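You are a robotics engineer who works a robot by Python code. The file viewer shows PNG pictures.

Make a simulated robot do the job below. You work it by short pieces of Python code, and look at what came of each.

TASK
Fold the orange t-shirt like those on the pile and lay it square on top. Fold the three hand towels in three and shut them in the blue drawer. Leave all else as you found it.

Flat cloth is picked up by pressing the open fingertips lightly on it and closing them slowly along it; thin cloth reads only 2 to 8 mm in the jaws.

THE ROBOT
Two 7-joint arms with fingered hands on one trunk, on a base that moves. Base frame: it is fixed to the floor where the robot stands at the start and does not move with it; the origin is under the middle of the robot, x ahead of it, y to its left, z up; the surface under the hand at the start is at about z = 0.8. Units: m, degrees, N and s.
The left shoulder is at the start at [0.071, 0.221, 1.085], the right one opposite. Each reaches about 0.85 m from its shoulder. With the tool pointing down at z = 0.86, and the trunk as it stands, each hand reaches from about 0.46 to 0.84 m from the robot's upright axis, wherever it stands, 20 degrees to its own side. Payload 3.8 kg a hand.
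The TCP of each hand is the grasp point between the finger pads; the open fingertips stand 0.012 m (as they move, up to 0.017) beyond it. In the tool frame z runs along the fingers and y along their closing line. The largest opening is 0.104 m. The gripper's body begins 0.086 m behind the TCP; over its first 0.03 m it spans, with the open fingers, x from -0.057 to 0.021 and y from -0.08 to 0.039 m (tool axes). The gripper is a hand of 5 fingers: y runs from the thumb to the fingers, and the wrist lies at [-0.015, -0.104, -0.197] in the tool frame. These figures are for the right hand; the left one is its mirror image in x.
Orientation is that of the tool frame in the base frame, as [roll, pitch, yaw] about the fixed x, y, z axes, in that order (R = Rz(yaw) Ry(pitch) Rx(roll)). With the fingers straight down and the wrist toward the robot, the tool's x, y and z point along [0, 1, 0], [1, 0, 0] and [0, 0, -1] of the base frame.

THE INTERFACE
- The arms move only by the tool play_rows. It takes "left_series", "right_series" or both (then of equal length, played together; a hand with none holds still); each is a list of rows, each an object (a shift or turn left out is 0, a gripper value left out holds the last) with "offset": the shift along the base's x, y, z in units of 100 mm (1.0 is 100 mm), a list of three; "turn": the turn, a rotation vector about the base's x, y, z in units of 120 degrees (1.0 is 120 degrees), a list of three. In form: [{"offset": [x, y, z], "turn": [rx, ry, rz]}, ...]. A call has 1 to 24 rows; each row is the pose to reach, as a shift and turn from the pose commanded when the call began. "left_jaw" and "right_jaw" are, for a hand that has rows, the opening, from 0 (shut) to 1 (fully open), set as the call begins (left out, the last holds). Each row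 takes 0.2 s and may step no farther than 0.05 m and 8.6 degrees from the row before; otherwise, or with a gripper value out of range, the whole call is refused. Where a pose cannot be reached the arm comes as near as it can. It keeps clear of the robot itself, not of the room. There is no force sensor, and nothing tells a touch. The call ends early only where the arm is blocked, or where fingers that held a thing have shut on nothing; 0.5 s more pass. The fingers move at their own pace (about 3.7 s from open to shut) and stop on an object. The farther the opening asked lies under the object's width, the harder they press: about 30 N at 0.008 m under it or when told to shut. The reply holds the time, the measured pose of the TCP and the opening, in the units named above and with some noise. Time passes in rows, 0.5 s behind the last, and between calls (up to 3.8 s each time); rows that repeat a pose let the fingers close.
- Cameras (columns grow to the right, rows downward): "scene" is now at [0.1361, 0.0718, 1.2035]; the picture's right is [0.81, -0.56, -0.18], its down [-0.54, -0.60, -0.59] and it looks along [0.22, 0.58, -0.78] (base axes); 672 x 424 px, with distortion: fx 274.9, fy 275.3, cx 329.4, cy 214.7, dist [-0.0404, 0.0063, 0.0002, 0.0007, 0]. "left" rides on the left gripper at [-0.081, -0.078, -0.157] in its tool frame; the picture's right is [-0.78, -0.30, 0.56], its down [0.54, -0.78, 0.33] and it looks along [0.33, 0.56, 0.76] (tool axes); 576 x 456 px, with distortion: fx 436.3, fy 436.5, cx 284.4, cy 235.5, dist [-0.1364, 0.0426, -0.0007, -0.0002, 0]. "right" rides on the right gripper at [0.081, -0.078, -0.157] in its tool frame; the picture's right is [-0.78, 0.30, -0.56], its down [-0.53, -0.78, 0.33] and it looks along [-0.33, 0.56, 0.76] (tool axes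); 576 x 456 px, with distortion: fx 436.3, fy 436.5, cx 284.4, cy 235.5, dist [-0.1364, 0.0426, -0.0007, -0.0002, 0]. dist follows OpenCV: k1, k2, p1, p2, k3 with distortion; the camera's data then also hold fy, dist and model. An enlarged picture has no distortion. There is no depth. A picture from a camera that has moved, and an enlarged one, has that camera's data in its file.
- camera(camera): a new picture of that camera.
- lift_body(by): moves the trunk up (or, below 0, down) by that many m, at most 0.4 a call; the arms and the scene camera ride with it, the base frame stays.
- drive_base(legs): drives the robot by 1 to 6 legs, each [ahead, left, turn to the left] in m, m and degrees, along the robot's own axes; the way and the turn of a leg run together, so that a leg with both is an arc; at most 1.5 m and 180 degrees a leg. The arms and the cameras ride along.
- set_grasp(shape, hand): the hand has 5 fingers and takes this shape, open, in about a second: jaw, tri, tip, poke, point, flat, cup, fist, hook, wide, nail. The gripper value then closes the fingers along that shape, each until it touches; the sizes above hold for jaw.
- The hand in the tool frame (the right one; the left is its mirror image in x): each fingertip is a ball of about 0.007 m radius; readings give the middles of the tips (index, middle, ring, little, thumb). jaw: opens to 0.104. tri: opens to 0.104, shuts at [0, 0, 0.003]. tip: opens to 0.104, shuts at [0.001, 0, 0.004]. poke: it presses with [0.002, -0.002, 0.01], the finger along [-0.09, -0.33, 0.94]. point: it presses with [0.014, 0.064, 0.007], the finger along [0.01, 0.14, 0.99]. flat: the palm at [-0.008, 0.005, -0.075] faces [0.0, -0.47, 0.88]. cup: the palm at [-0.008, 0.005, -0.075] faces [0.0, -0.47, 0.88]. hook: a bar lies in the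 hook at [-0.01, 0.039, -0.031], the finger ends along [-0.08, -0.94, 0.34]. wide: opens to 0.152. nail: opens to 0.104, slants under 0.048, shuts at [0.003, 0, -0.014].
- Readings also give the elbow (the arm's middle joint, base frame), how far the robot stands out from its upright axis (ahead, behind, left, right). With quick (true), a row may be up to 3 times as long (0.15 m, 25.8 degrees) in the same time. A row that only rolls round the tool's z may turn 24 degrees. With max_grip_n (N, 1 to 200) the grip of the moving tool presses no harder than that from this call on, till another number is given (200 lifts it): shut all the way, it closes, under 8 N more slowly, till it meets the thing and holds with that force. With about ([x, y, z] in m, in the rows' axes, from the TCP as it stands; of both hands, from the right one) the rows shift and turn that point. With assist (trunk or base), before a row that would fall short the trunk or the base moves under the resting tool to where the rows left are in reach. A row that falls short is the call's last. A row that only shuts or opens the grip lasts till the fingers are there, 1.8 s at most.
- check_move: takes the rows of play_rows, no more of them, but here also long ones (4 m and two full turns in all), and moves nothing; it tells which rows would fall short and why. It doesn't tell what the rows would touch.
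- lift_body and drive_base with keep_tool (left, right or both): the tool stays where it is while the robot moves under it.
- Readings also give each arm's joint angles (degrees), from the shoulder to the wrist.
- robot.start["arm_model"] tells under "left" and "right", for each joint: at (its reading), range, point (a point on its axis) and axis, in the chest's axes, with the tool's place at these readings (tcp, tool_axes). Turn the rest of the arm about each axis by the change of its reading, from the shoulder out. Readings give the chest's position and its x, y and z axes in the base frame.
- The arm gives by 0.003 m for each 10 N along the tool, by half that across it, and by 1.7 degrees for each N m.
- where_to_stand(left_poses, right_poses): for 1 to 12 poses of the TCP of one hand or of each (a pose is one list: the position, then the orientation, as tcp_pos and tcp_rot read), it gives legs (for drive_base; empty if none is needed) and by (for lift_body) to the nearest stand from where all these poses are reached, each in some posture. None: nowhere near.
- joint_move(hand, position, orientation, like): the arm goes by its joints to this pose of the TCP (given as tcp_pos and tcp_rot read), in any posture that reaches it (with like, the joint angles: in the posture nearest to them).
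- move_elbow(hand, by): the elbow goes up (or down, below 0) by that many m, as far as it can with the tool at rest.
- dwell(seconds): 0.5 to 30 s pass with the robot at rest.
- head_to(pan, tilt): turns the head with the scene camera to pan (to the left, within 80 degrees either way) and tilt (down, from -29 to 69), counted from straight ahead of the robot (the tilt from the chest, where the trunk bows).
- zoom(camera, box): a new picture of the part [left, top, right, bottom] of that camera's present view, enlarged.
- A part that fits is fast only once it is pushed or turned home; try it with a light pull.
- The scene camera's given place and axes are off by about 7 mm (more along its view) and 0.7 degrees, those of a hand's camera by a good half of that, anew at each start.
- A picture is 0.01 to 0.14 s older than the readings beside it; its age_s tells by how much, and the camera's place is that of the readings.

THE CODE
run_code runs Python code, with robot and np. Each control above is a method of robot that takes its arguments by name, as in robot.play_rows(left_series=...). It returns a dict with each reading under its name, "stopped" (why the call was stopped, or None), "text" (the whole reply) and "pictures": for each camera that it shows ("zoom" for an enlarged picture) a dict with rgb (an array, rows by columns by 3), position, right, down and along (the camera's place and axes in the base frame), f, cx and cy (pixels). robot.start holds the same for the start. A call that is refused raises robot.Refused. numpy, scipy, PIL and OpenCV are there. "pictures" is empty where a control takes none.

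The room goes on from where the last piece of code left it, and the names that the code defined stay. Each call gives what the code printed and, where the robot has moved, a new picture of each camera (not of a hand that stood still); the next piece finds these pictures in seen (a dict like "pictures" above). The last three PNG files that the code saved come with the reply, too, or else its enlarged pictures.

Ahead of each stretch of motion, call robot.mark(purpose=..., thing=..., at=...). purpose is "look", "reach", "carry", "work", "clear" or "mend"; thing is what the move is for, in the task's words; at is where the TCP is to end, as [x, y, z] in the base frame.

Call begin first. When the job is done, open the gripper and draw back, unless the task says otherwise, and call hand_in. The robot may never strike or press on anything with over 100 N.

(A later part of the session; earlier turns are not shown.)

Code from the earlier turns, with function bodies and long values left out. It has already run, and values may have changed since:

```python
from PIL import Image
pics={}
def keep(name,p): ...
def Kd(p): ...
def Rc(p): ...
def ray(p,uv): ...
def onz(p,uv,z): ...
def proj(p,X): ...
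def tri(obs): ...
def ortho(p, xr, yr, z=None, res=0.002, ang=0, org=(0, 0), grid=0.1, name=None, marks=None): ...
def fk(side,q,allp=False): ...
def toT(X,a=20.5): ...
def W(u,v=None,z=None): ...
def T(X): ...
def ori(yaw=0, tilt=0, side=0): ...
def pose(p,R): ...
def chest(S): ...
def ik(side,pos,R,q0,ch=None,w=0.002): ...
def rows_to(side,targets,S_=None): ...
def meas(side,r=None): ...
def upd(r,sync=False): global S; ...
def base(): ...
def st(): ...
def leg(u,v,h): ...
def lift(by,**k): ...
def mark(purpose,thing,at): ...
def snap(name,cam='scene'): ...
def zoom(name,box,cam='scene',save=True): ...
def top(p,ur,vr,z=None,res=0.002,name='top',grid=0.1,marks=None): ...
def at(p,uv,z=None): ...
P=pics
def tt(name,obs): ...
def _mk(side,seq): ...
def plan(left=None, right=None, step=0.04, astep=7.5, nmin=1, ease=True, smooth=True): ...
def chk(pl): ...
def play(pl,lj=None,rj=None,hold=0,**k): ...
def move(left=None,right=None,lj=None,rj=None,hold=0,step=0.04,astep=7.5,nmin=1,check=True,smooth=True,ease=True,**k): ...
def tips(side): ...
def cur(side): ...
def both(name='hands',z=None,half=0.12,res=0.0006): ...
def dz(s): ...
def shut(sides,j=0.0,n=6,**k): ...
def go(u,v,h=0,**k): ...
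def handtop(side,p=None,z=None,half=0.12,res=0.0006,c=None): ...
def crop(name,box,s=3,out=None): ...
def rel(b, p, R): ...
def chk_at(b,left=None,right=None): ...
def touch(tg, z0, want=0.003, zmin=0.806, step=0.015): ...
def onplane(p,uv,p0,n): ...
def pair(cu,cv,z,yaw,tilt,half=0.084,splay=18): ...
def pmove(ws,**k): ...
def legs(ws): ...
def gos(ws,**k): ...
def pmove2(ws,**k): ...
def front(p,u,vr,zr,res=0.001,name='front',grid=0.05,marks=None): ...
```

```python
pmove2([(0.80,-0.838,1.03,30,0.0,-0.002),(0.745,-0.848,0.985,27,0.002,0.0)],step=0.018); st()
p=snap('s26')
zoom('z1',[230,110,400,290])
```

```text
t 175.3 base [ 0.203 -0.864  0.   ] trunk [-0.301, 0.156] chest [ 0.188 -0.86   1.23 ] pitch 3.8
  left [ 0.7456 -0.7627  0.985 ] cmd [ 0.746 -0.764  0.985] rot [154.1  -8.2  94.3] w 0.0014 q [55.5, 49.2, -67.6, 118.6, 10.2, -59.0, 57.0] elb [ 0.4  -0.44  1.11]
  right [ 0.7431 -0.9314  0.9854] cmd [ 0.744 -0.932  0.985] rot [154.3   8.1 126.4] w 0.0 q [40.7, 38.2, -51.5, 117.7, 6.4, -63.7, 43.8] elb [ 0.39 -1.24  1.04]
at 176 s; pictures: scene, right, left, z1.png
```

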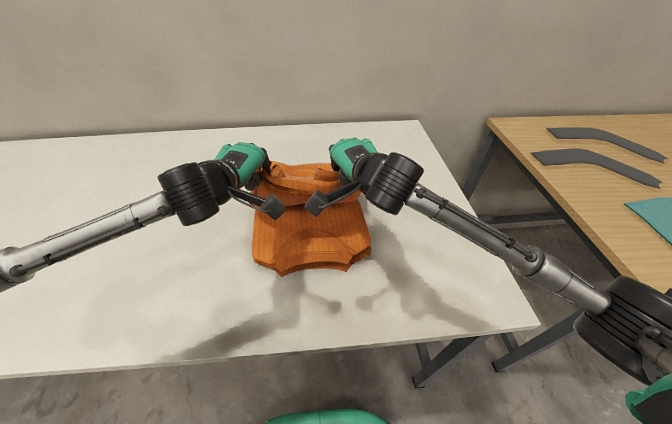

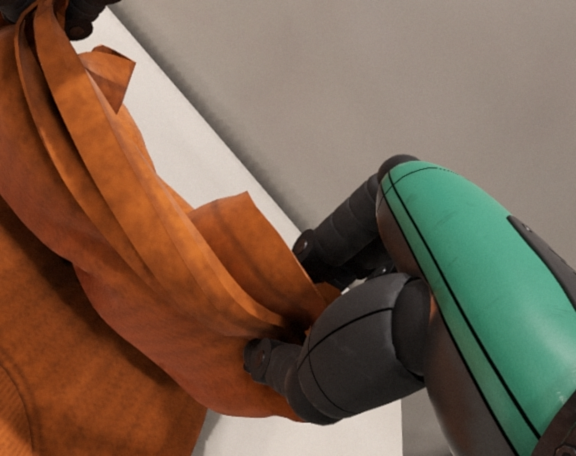

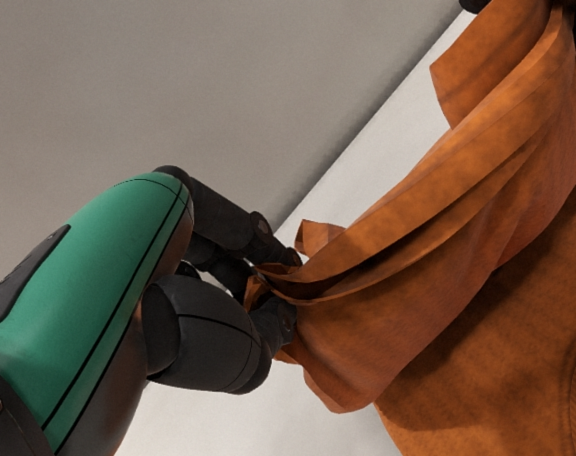

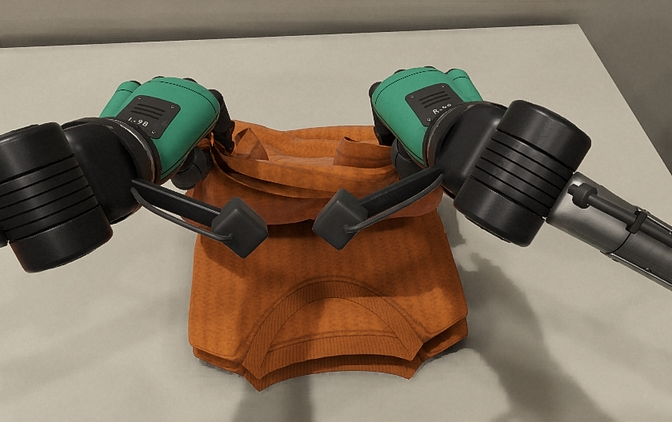

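```python
pmove2([(0.705,-0.855,0.925,25,0.002,0.0),(0.685,-0.859,0.875,22,0.002,0.0)],step=0.018); st()
p=snap('s27')
zoom('z1',[225,140,405,290])
top(p,(0.5,1.1),(-1.15,-0.6),z=0.835,res=0.001,grid=0.05)
```

```text
t 181.4 base [ 0.203 -0.864  0.   ] trunk [-0.301, 0.156] chest [ 0.188 -0.86   1.229] pitch 3.8
  left [ 0.6857 -0.7741  0.8758] cmd [ 0.686 -0.775  0.875] rot [158.9  -6.5  93.7] w 0.0014 q [43.8, 48.6, -73.2, 118.4, -3.4, -57.2, 65.8] elb [ 0.37 -0.44  1.07]
  right [ 0.6832 -0.9421  0.8762] cmd [ 0.684 -0.943  0.875] rot [158.8   6.6 127.2] w 0.0 q [27.3, 42.8, -55.4, 118.8, -4.5, -56.7, 52.0] elb [ 0.34 -1.26  1.02]
at 182 s; pictures: scene, right, left, z1.png, top.png
```

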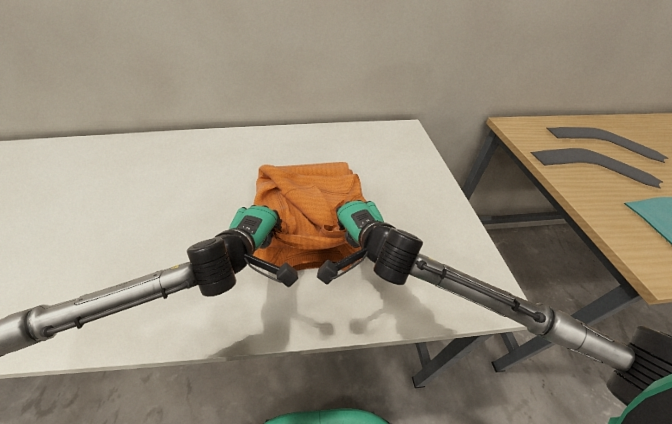

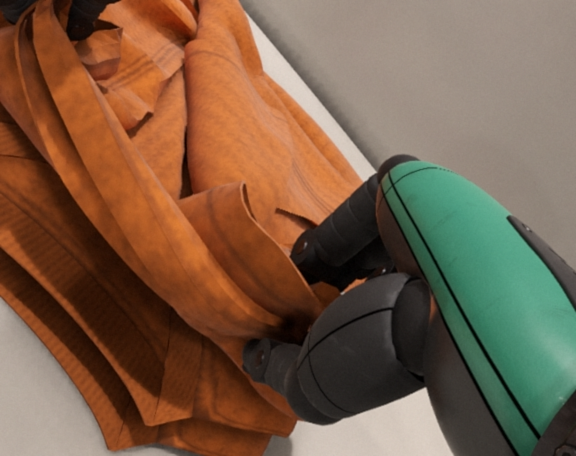

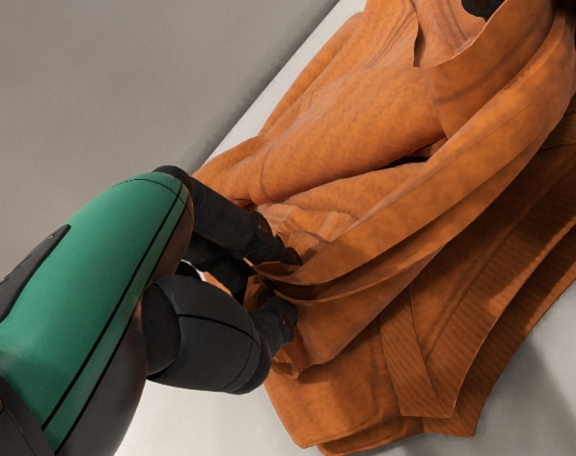

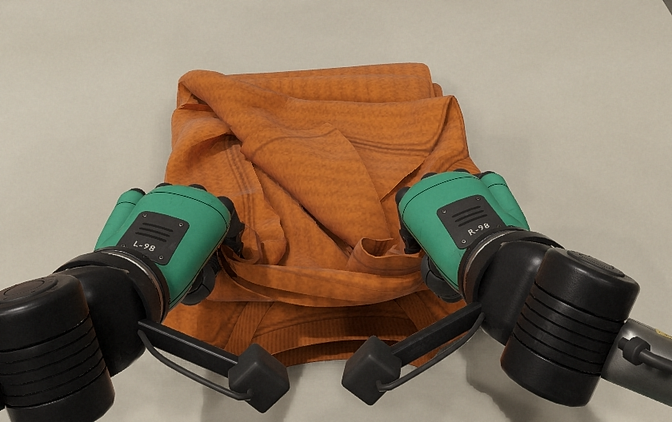

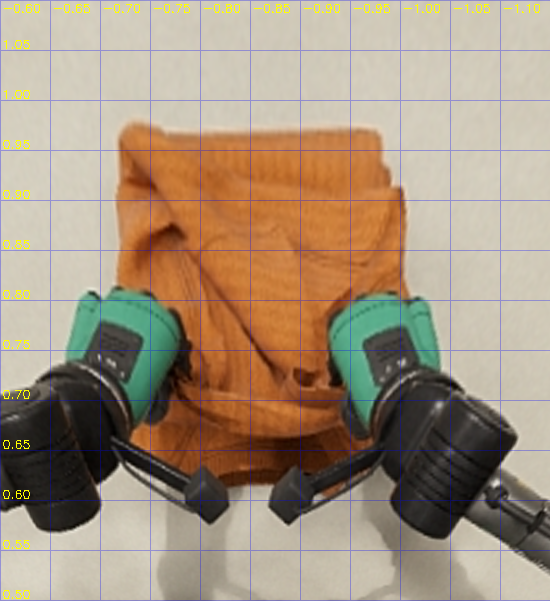

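```python
zoom('z1',[250,155,366,255])
zoom('z2',[0,0,400,330],'right'); zoom('z3',[170,0,576,340],'left')
```

```text
at 188 s; pictures: z1.png, z2.png, z3.png
```

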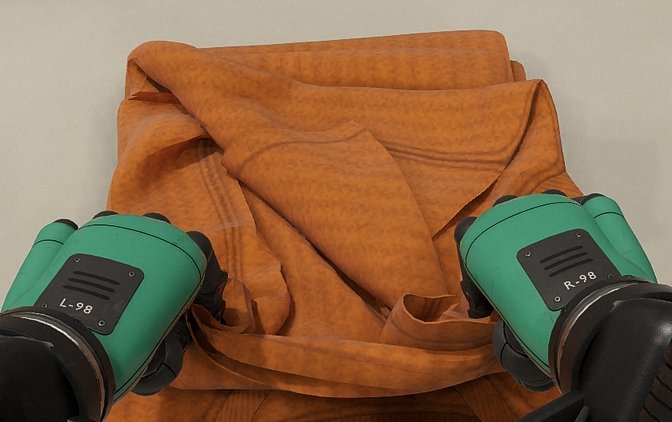

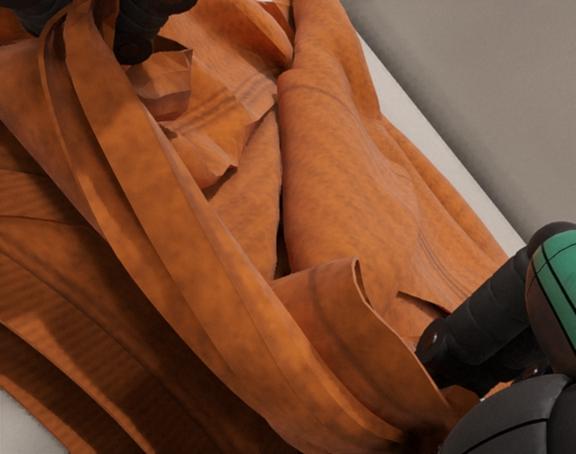

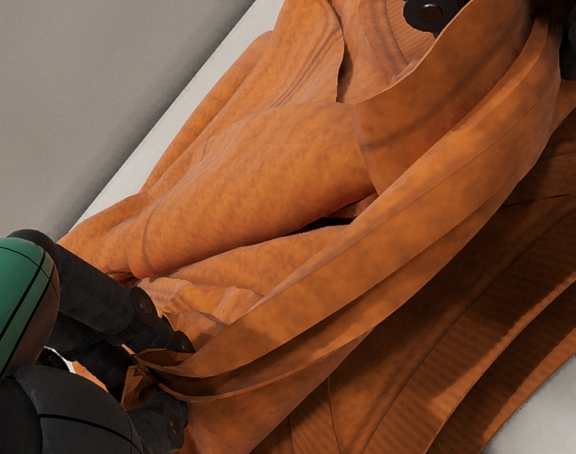

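```python
pmove2([(0.678,-0.859,0.858,14,0.002,0.0)],step=0.012)
mark('clear','folded orange t-shirt',(0.56,-1.0,0.93))
shut(('left','right'),j=0.4,n=4)
pmove2([(0.635,-0.859,0.858,6,0.0,0.0),(0.61,-0.859,0.868,4,0.0,0.0)],step=0.016)
move(left=[((0.58,-0.70,0.93),ori(-20))],right=[((0.60,-1.04,0.93),ori(15))],step=0.03); st()
p=snap('s28')
zoom('z1',[240,150,390,290])
top(p,(0.5,1.1),(-1.15,-0.6),z=0.84,res=0.0008,grid=0.05)
```

```text
t 196.7 base [ 0.203 -0.864  0.   ] trunk [-0.301, 0.156] chest [ 0.188 -0.86   1.229] pitch 3.7
  left [ 0.5796 -0.6989  0.9296] cmd [ 0.58 -0.7   0.93] rot [179.8   0.1  90.1] w 0.0403 q [49.7, 72.7, -66.5, 138.4, 39.4, -61.0, 51.8] elb [ 0.32 -0.37  1.16]
  right [ 0.5998 -1.0386  0.93  ] cmd [ 0.6  -1.04  0.93] rot [179.9  -0.1 125.6] w 0.0396 q [28.1, 67.2, -41.9, 135.3, 38.7, -66.9, 46.2] elb [ 0.3  -1.34  1.12]
at 197 s; pictures: scene, right, left, z1.png, top.png
```

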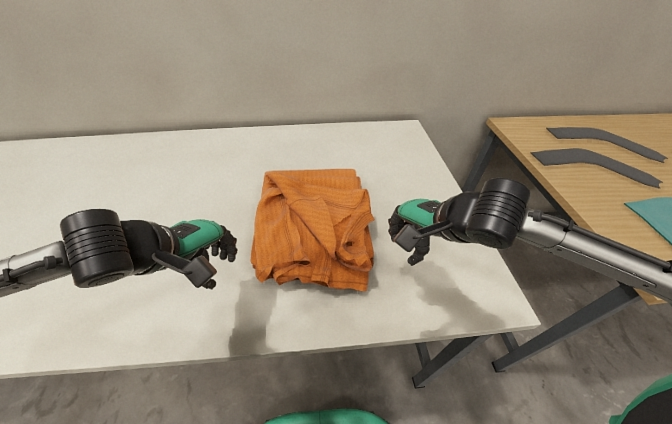

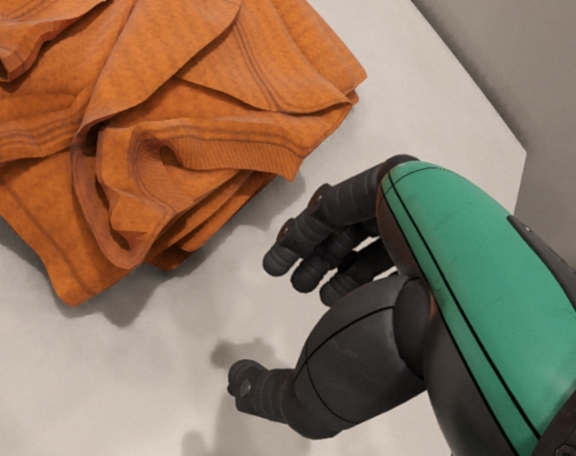

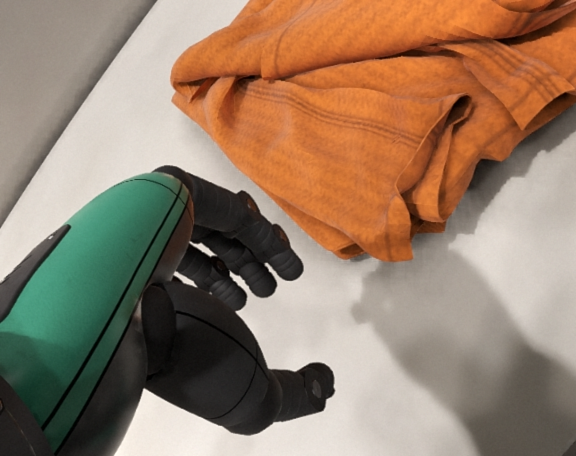

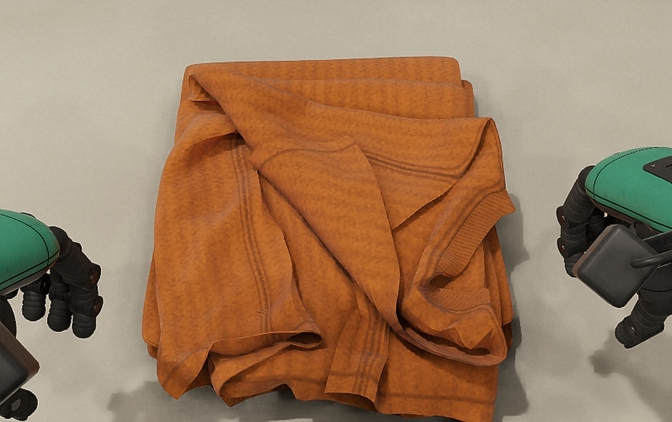

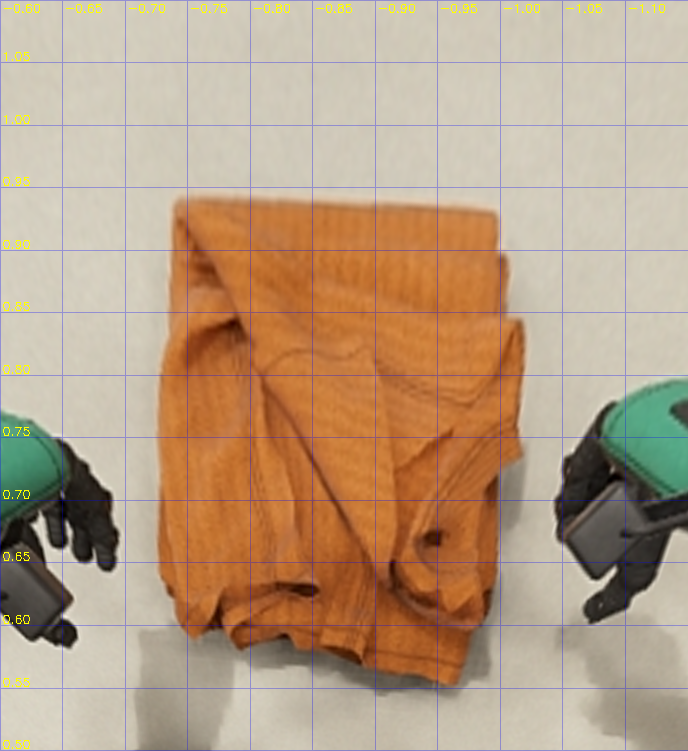

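```python
pics['r28']=seen['right'];pics['l28']=seen['left']
a=top(P['s24'],(0.5,1.05),(-1.1,-0.65),z=0.82,res=0.001,grid=0.05,name=None)
b=top(P['s28'],(0.5,1.05),(-1.1,-0.65),z=0.82,res=0.001,grid=0.05,name=None)
Image.fromarray(np.hstack([a,b])).save('cmp.png')
zoom('z2',[0,0,400,330],'right'); zoom('z3',[150,0,576,320],'left')
```

```text
at 197 s; pictures: cmp.png, z2.png, z3.png
```

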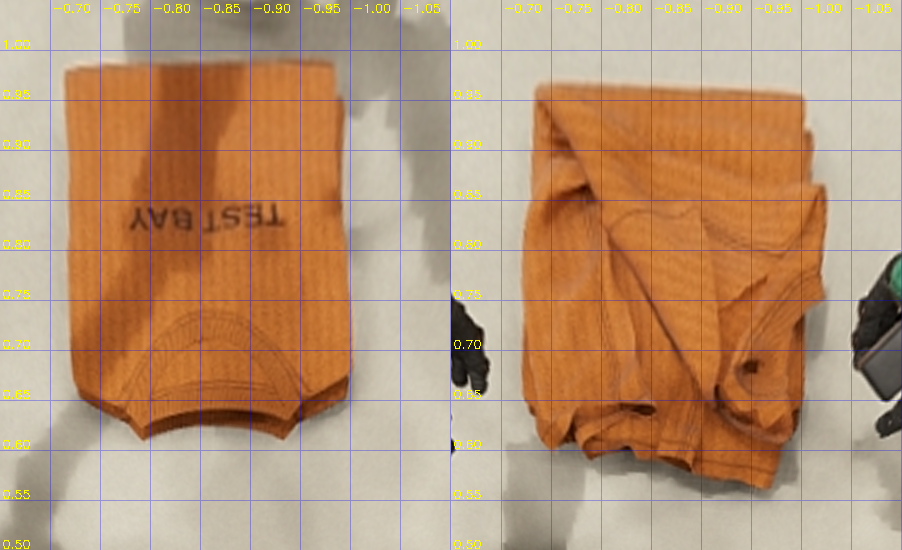

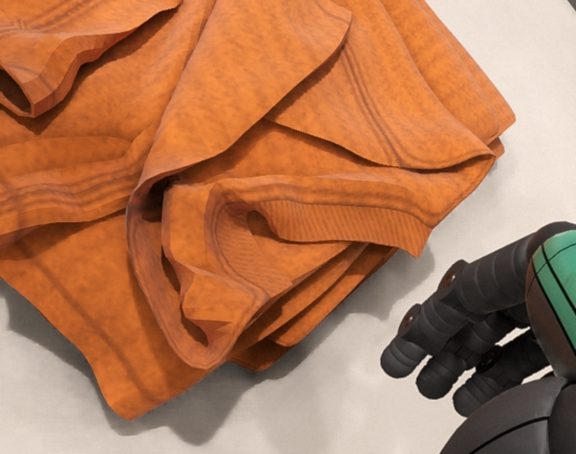

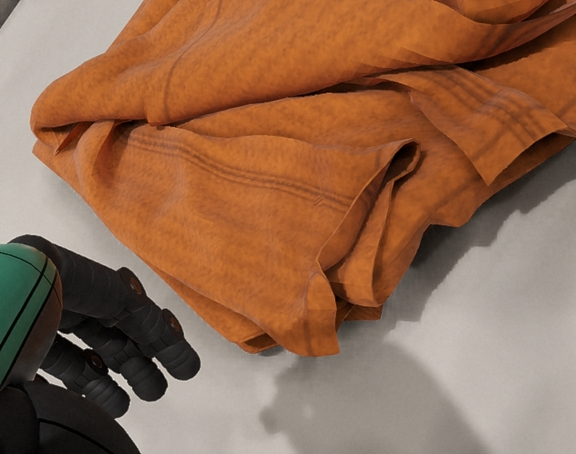

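```python
mark('mend','stray shoulder corner of the orange t-shirt',(0.815,-0.985,0.853))
lift(-0.07,keep_tool='both')
move(left=[((0.72,-0.86,0.94),ori(-45)),((0.815,-0.985,0.895),ori(-60))],right=[((0.585,-1.08,0.93),None),((0.57,-1.12,0.93),None)],lj=0.28); st()
Image.fromarray(handtop('left',z=0.85,half=0.13,res=0.0004)).save('ht.png')
```

```text
t 201.1 base [ 0.203 -0.864  0.   ] trunk [-0.253, 0.203] chest [ 0.2   -0.86   1.182] pitch 6.2
  left [ 0.8145 -0.9854  0.8946] cmd [ 0.815 -0.985  0.895] rot [-179.6    0.3   50.4] w 0.0299 q [78.4, -3.2, -69.3, 43.7, 74.3, -56.5, -20.1] elb [ 0.52 -0.68  1.1 ]
  right [ 0.5703 -1.1199  0.9297] cmd [ 0.57 -1.12  0.93] rot [179.9   0.  125.2] w 0.0403 q [28.8, 104.3, -37.8, 143.8, 57.1, -41.9, 49.1] elb [ 0.24 -1.37  1.24]
at 201 s; pictures: scene, right, left, ht.png
```

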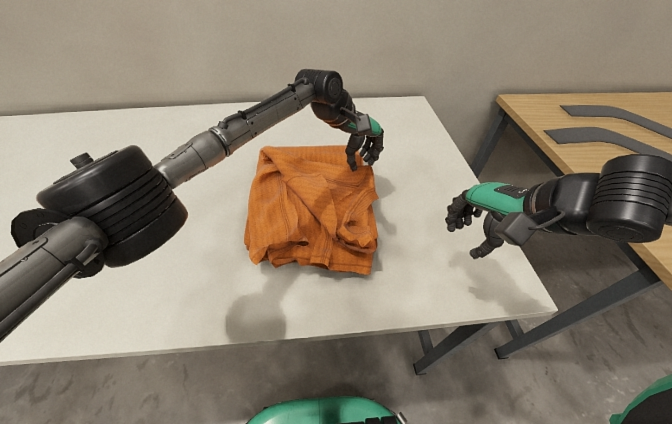

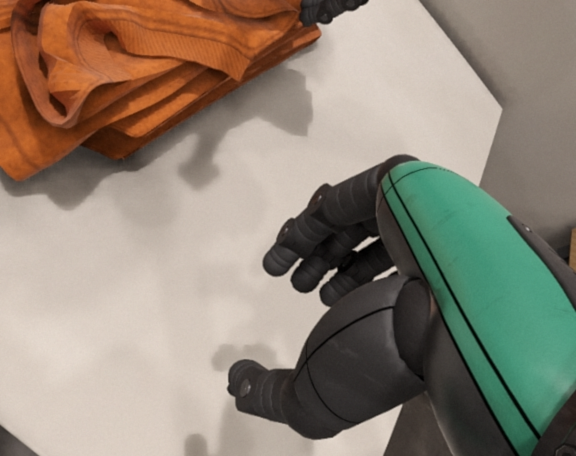

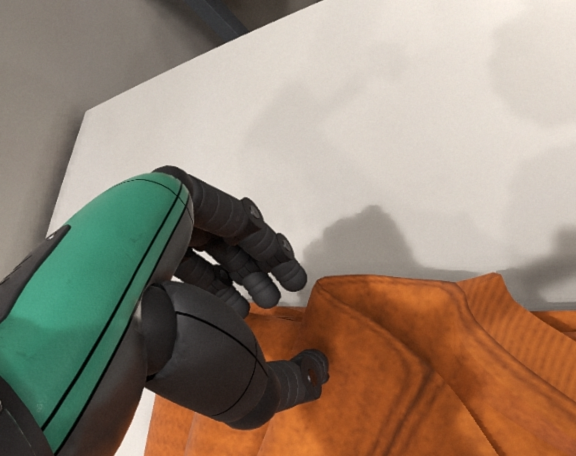

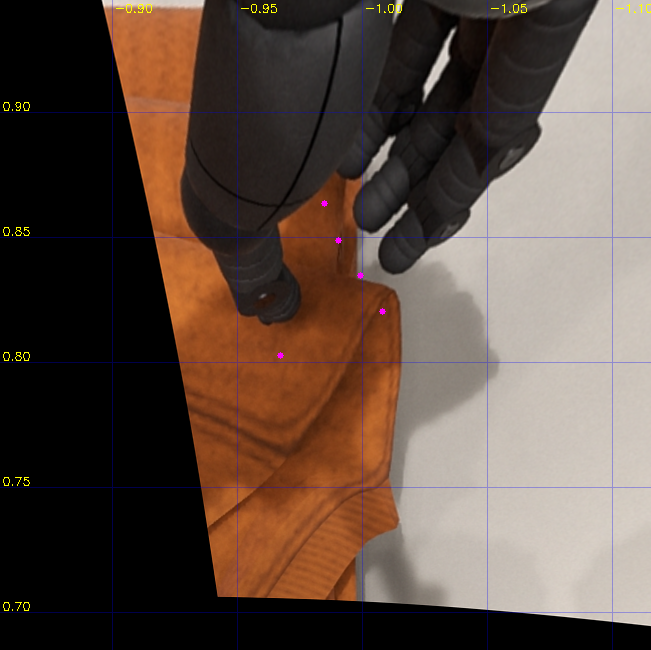

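```python
touch({'left':(0.797,-0.973)},0.856,want=0.0028,zmin=0.835)
shut(('left',),n=6)
z=cur('left')[2]
move(left=[((0.792,-0.965,z+0.035),None)],step=0.012); st()
zoom('z1',[235,120,395,285])
```

```text
{'left': (0.856, 0.006)}
t 207.3 base [ 0.203 -0.864  0.   ] trunk [-0.253, 0.203] chest [ 0.201 -0.86   1.182] pitch 6.3
  left [ 0.7928 -0.965   0.8904] cmd [ 0.792 -0.965  0.891] rot [-179.8    0.    50.5] w 0.0 q [77.3, 6.4, -73.8, 59.2, 74.0, -55.5, -12.2] elb [ 0.52 -0.63  1.09]
  right [ 0.5703 -1.1201  0.9297] cmd [ 0.57 -1.12  0.93] rot [179.9   0.  125.2] w 0.0403 q [28.8, 104.3, -37.8, 143.9, 57.2, -42.0, 49.1] elb [ 0.24 -1.37  1.24]
at 208 s; pictures: scene, left, z1.png
```

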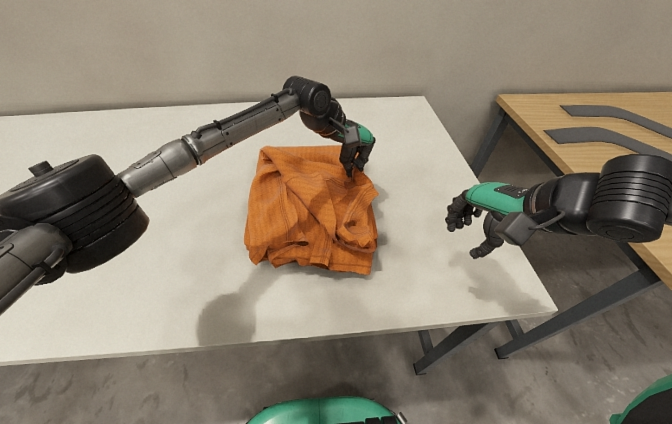

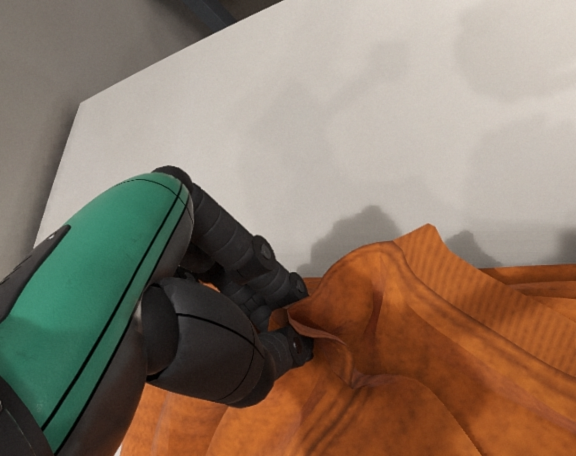

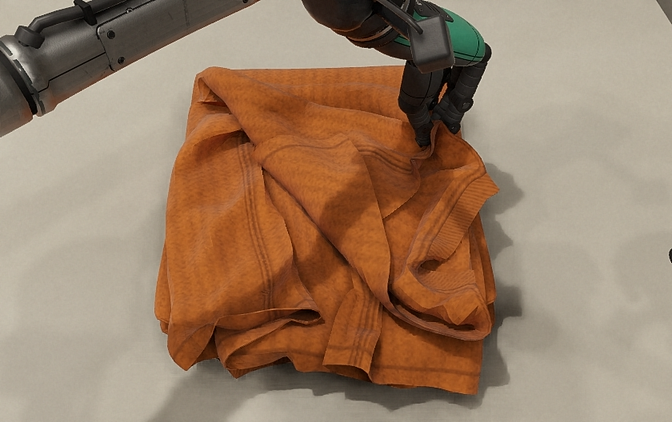

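```python
mark('mend','roll the chest of the orange t-shirt back',(0.668,-0.75,0.88))
move(left=[((0.772,-0.93,0.94),ori(-60,3)),((0.735,-0.865,0.988),ori(-58,8)),((0.70,-0.80,0.95),ori(-55,14)),((0.675,-0.76,0.895),ori(-52,18))],step=0.02); st()
zoom('z1',[225,120,395,290])
```

```text
t 211.4 base [ 0.203 -0.864  0.   ] trunk [-0.253, 0.203] chest [ 0.201 -0.86   1.182] pitch 6.3
  left [ 0.6749 -0.7603  0.8943] cmd [ 0.675 -0.76   0.895] rot [162.3   0.1  58.4] w 0.0 q [55.5, 64.1, -66.7, 118.2, 69.7, -30.9, -1.3] elb [ 0.36 -0.39  1.09]
  right [ 0.5702 -1.1201  0.9295] cmd [ 0.57 -1.12  0.93] rot [179.9   0.  125.2] w 0.0403 q [28.8, 104.3, -37.8, 143.8, 57.2, -42.0, 49.1] elb [ 0.24 -1.37  1.24]
at 212 s; pictures: scene, left, z1.png
```

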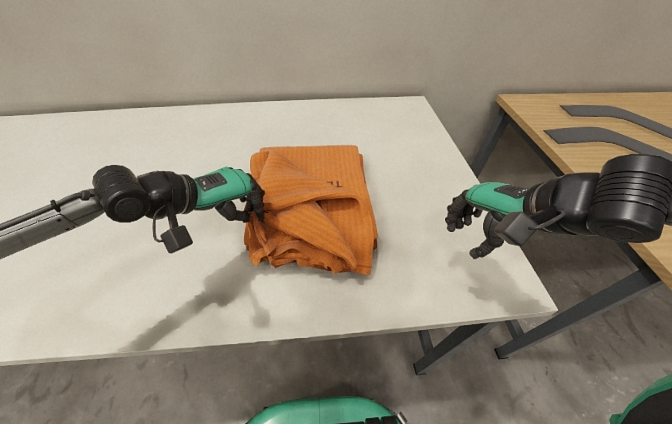

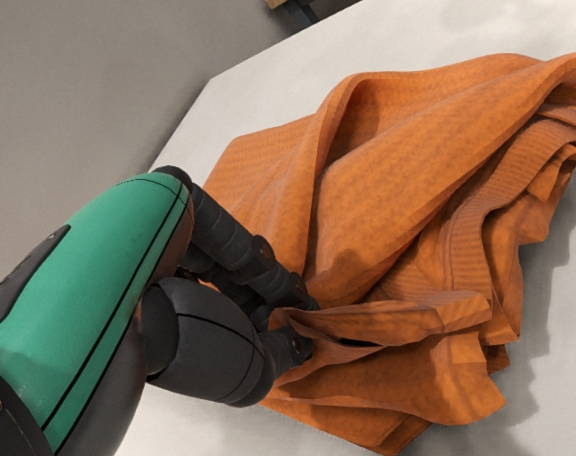

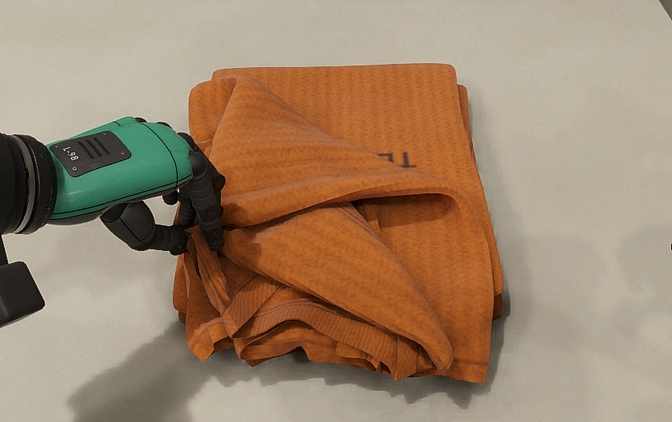

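```python
p=snap('s29')
zoom('z1',[275,205,387,285])
top(p,(0.5,1.0),(-1.1,-0.65),z=0.85,res=0.0007,grid=0.05)
snap('r29','right'); zoom('z2',[0,0,330,260],'right')
```

```text
at 218 s; pictures: z1.png, top.png, z2.png
```

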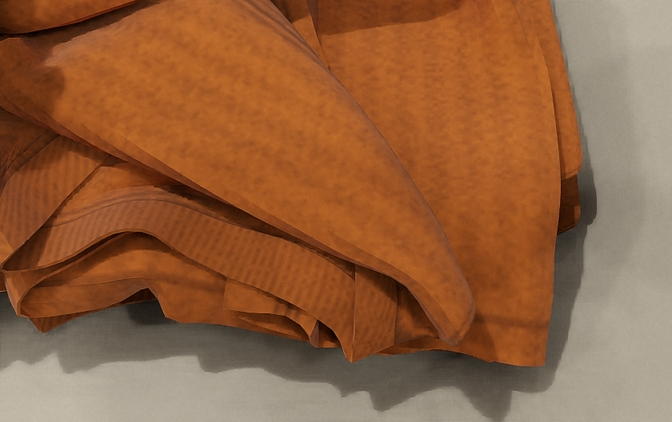

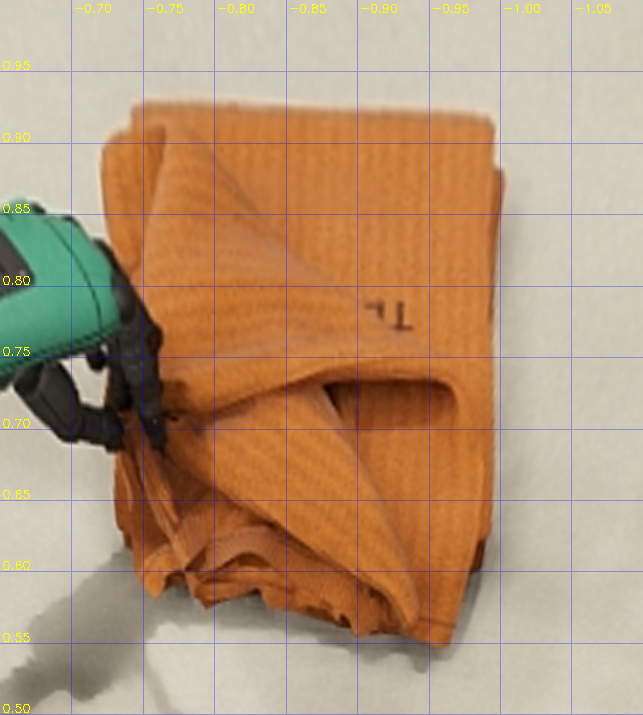

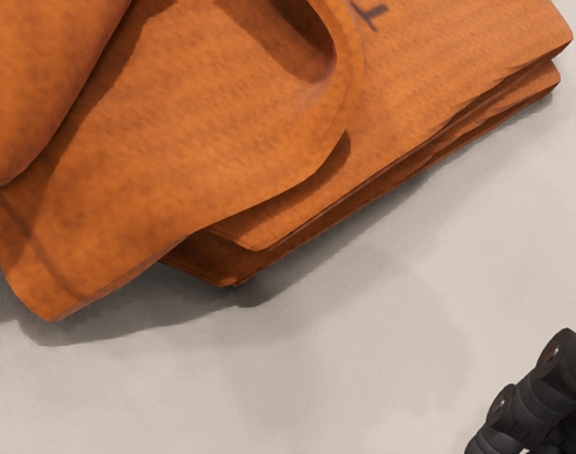

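```python
mark('mend','right shoulder of the orange t-shirt',(0.595,-0.918,0.85))
go(0.10,-0.864,0,keep_tool='left')
for y in (-25,-15,-5):
    pl=plan(right=[((0.55,-1.0,0.92),ori(0)),((0.595,-0.918,0.89),ori(y)),((0.595,-0.918,0.835),ori(y))]); c=chk(pl); print(y,c[:200])
    if 'short' not in c: break
move(right=[((0.55,-1.0,0.92),ori(0)),((0.595,-0.918,0.89),ori(y))],rj=0.42); st()
Image.fromarray(handtop('right',z=0.843,half=0.1,res=0.0004)).save('ht.png')
```

```text
-25 every row is in reach
t 224.3 base [ 0.099 -0.862 -0.2  ] trunk [-0.253, 0.203] chest [ 0.097 -0.86   1.181] pitch 6.3
  left [ 0.6754 -0.7607  0.8947] cmd [ 0.6759 -0.7609  0.894 ] rot [162.3   0.2  58.3] w 0.0 q [62.8, 49.0, -66.3, 93.2, 85.6, -35.7, -20.7] elb [ 0.32 -0.44  1.07]
  right [ 0.5936 -0.918   0.89  ] cmd [ 0.595 -0.918  0.89 ] rot [-179.9    0.1   85.1] w 0.0425 q [51.7, 21.9, -58.0, 107.6, 13.3, -107.2, 79.0] elb [ 0.35 -1.17  0.99]
at 225 s; pictures: scene, right, ht.png
```

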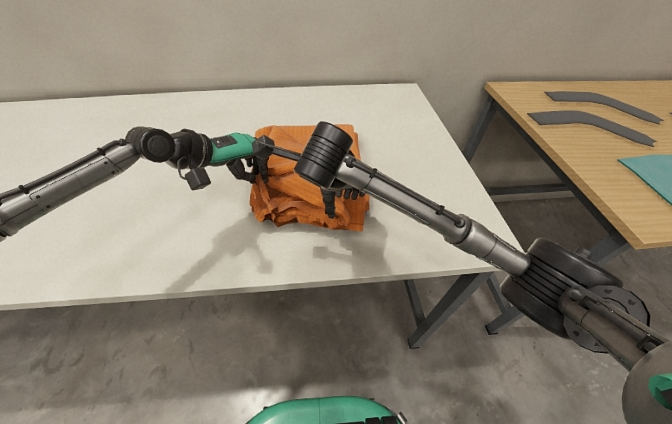

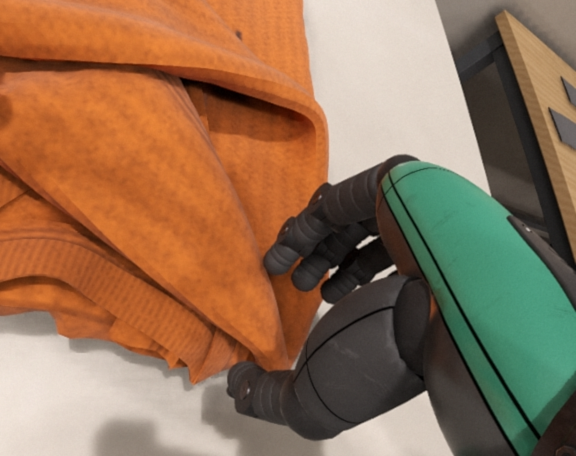

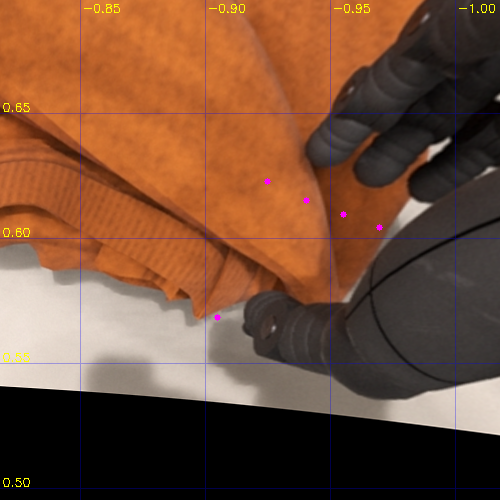

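```python
pics['r30']=seen['right']
tt('ridge tip',[('z1',(455,343)),('r30',(283,368))])
tt('collar tip',[('z1',(352,360)),('r30',(192,383))])
tt('collar seam',[('z1',(356,265)),('r30',(190,322))])
tt('ridge far',[('z1',(310,50)),('r30',(186,82))])
```

```text
ridge tip [ 0.5685 -0.9416  0.8444] [0.0085, 0.0085]
collar tip [ 0.5679 -0.9026  0.8252] [0.0015, 0.0015]
collar seam [ 0.6026 -0.9047  0.8262] [0.0027, 0.0027]
ridge far [ 0.7237 -0.892   0.8384] [0.0199, 0.0199]
at 225 s; pictures: none, as the robot has not moved
```

```python
move(right=[((0.598,-0.922,0.862),ori(-25,14))],step=0.015)
touch({'right':(0.598,-0.922)},0.842,want=0.002,zmin=0.826)
shut(('right',),n=8)
z=cur('right')[2]
move(right=[((0.605,-0.922,z+0.06),ori(-18,16))],step=0.015); st()
zoom('z1',[235,115,395,250])
```

```text
{'right': (0.842, 0.0067)}
t 235.8 base [ 0.099 -0.862 -0.2  ] trunk [-0.253, 0.203] chest [ 0.097 -0.859  1.181] pitch 6.3
  left [ 0.6752 -0.7606  0.8946] cmd [ 0.6759 -0.7609  0.894 ] rot [162.3   0.2  58.3] w 0.0 q [62.8, 49.0, -66.3, 93.2, 85.6, -35.7, -20.7] elb [ 0.32 -0.44  1.07]
  right [ 0.6044 -0.9219  0.9029] cmd [ 0.605 -0.922  0.902] rot [164.    0.1  92.2] w 0.0119 q [53.1, 27.6, -66.9, 114.4, 0.9, -100.5, 79.9] elb [ 0.34 -1.19  1.  ]
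at 236 s; pictures: scene, right, z1.png
```

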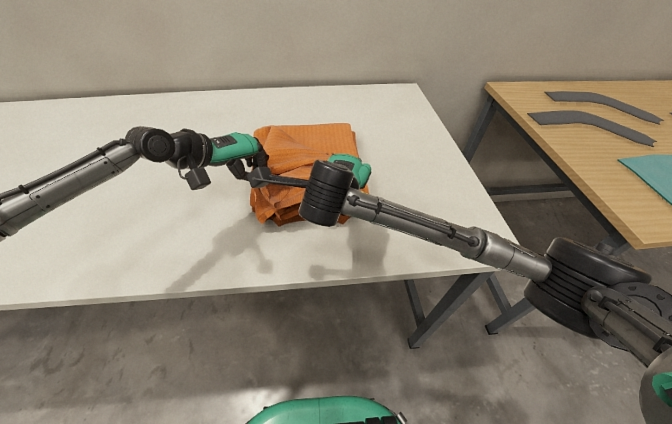

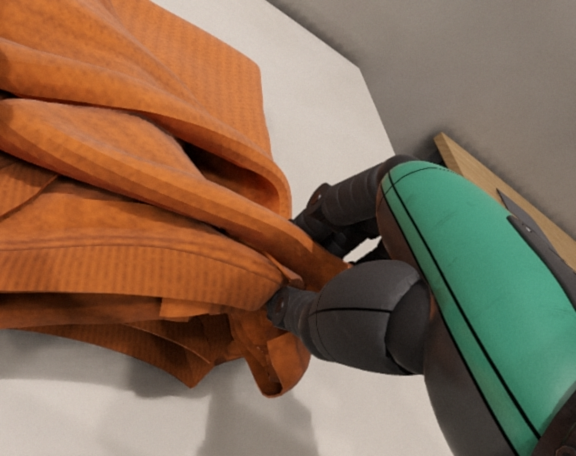

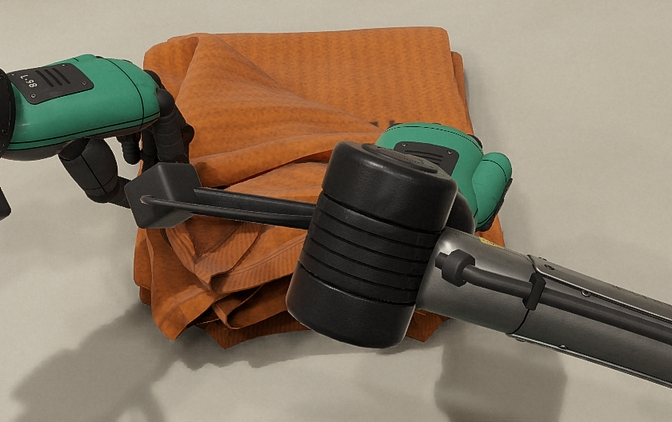

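```python
mark('mend','carry the orange t-shirt back to the open table',(0.68,-0.95,1.2))
L1,R1=pair(0.68,-0.845,1.0,0,22,0.09); L2,R2=pair(0.70,-0.85,1.15,0,26,0.095)
L1=(L1[0],ori(-38,20)); R1=(R1[0],ori(0,20))
move(left=[L1,L2],right=[R1,R2],step=0.025,astep=5)
lift(0.17); st()
```

```text
t 243.1 base [ 0.099 -0.862 -0.2  ] trunk [-0.423, 0.033] chest [ 0.067 -0.859  1.355] pitch 0.2
  left [ 0.7004 -0.7549  1.3192] cmd [ 0.7004 -0.7549  1.3192] rot [155.2  -7.5  94.2] w 0.0 q [65.1, 30.7, -40.8, 101.4, 33.5, -76.6, 25.3] elb [ 0.35 -0.51  1.26]
  right [ 0.6996 -0.9449  1.3184] cmd [ 0.6996 -0.9449  1.3184] rot [155.    7.9 126.3] w 0.0119 q [62.3, 24.4, -37.2, 100.9, 27.8, -79.6, 22.8] elb [ 0.36 -1.19  1.25]
at 243 s; pictures: scene, right, left
```

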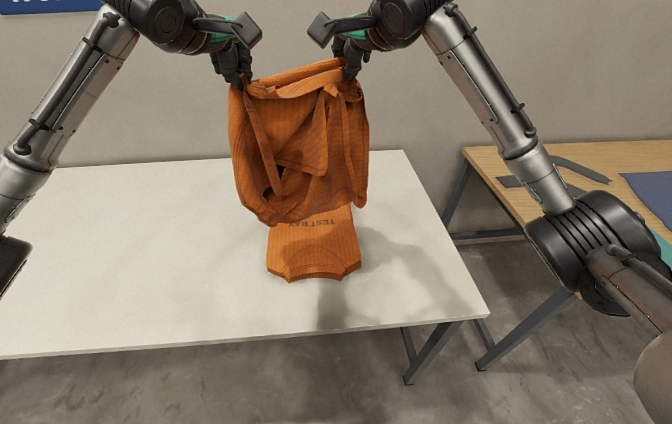

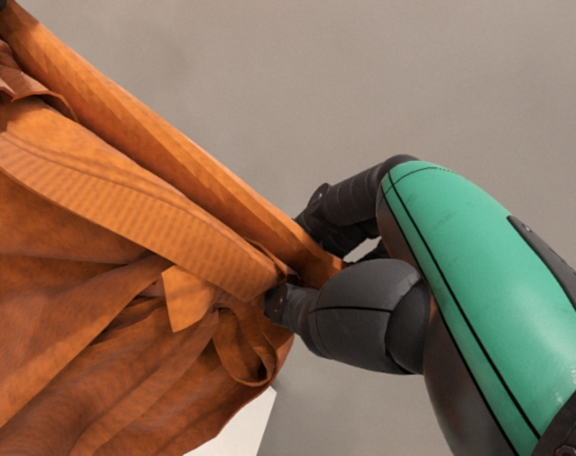

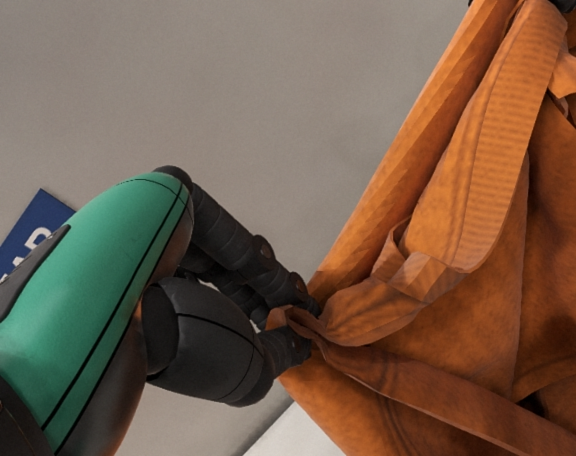

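```python
pics['s31']=seen['scene']
a=top(P['s24'],(0.5,1.05),(-1.1,-0.65),z=0.815,res=0.001,grid=0.05,name=None)
b=top(P['s31'],(0.5,1.05),(-1.1,-0.65),z=0.815,res=0.001,grid=0.05,name=None)
Image.fromarray(np.hstack([a,b])).save('cmp.png')
mark('mend','hang the orange t-shirt out by one shoulder',(0.68,-0.3,1.6))
go(0.08,-0.36,0)
move(left=[((0.70,-0.27,1.45),ori(-18,45))],right=[((0.69,-0.46,1.40),ori(18,40))],step=0.035)
shut(('right',),j=0.6,n=4)
move(left=[((0.70,-0.28,1.52),ori(-18,58)),((0.70,-0.29,1.62),ori(-18,72))],right=[((0.60,-0.56,1.36),ori(22,50)),((0.52,-0.60,1.26),ori(28,70))],step=0.035,hold=3); st()
upd(robot.head_to(pan=3,tilt=25))
```

```text
t 255.0 base [ 0.074 -0.36   0.3  ] trunk [-0.424, 0.032] chest [ 0.046 -0.361  1.355] pitch 0.2
  left [ 0.7    -0.2908  1.6206] cmd [ 0.7  -0.29  1.62] rot [107.8   0.1  92.3] w 0.0 q [77.8, 18.9, -30.4, 92.1, 16.6, -46.2, 30.7] elb [ 0.36 -0.06  1.32]
  right [ 0.5195 -0.6009  1.2605] cmd [ 0.52 -0.6   1.26] rot [110.1  -0.1 138.6] w 0.0634 q [-44.0, 65.9, 26.4, 132.3, 66.1, 19.9, -2.2] elb [ 0.03 -0.85  1.26]
at 257 s; pictures: scene, right, left, cmp.png
```

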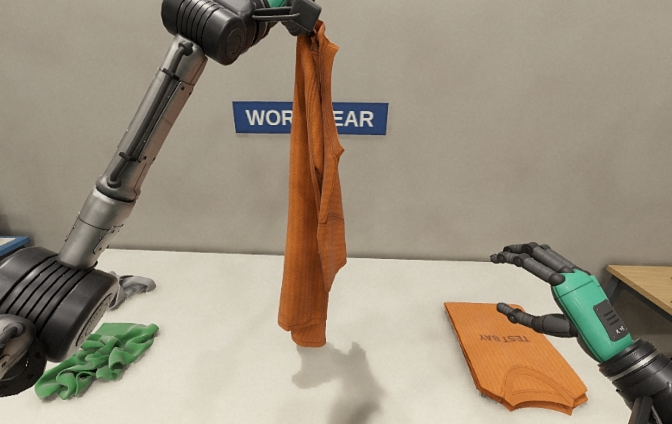

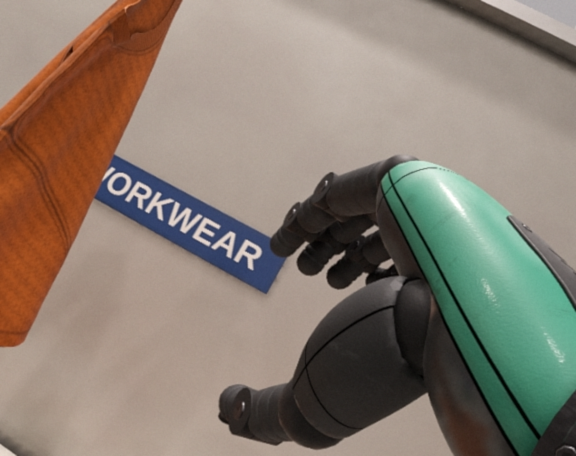

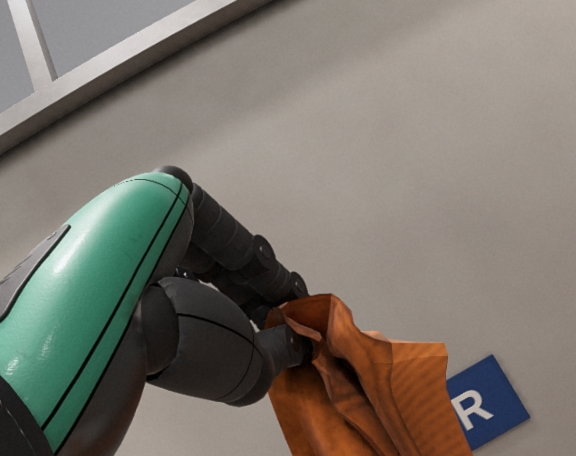

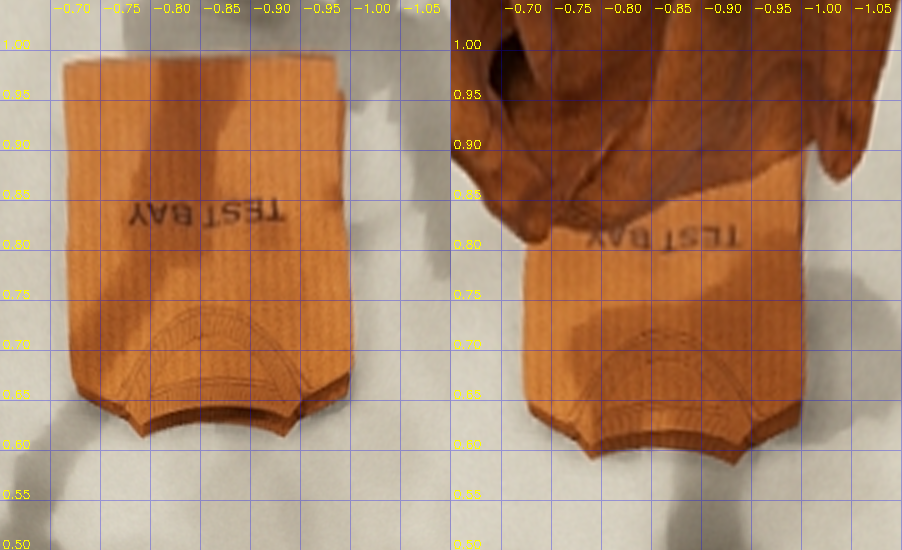

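```python
p=snap('s32'); snap('r32','right')
a=zoom('za',[265,10,375,190],save=False); b=zoom('zb',[265,175,375,355],save=False)
print(a['rgb'].shape)
Image.fromarray(np.hstack([a['rgb'],b['rgb']])).resize((int((a['rgb'].shape[1]+b['rgb'].shape[1])*1.5),int(a['rgb'].shape[0]*1.5))).save('zz.png')
front(p,0.70,(-0.55,-0.1),(0.8,1.7),res=0.0012);
```

```text
(422, 672, 3)
at 259 s; pictures: front.png
```

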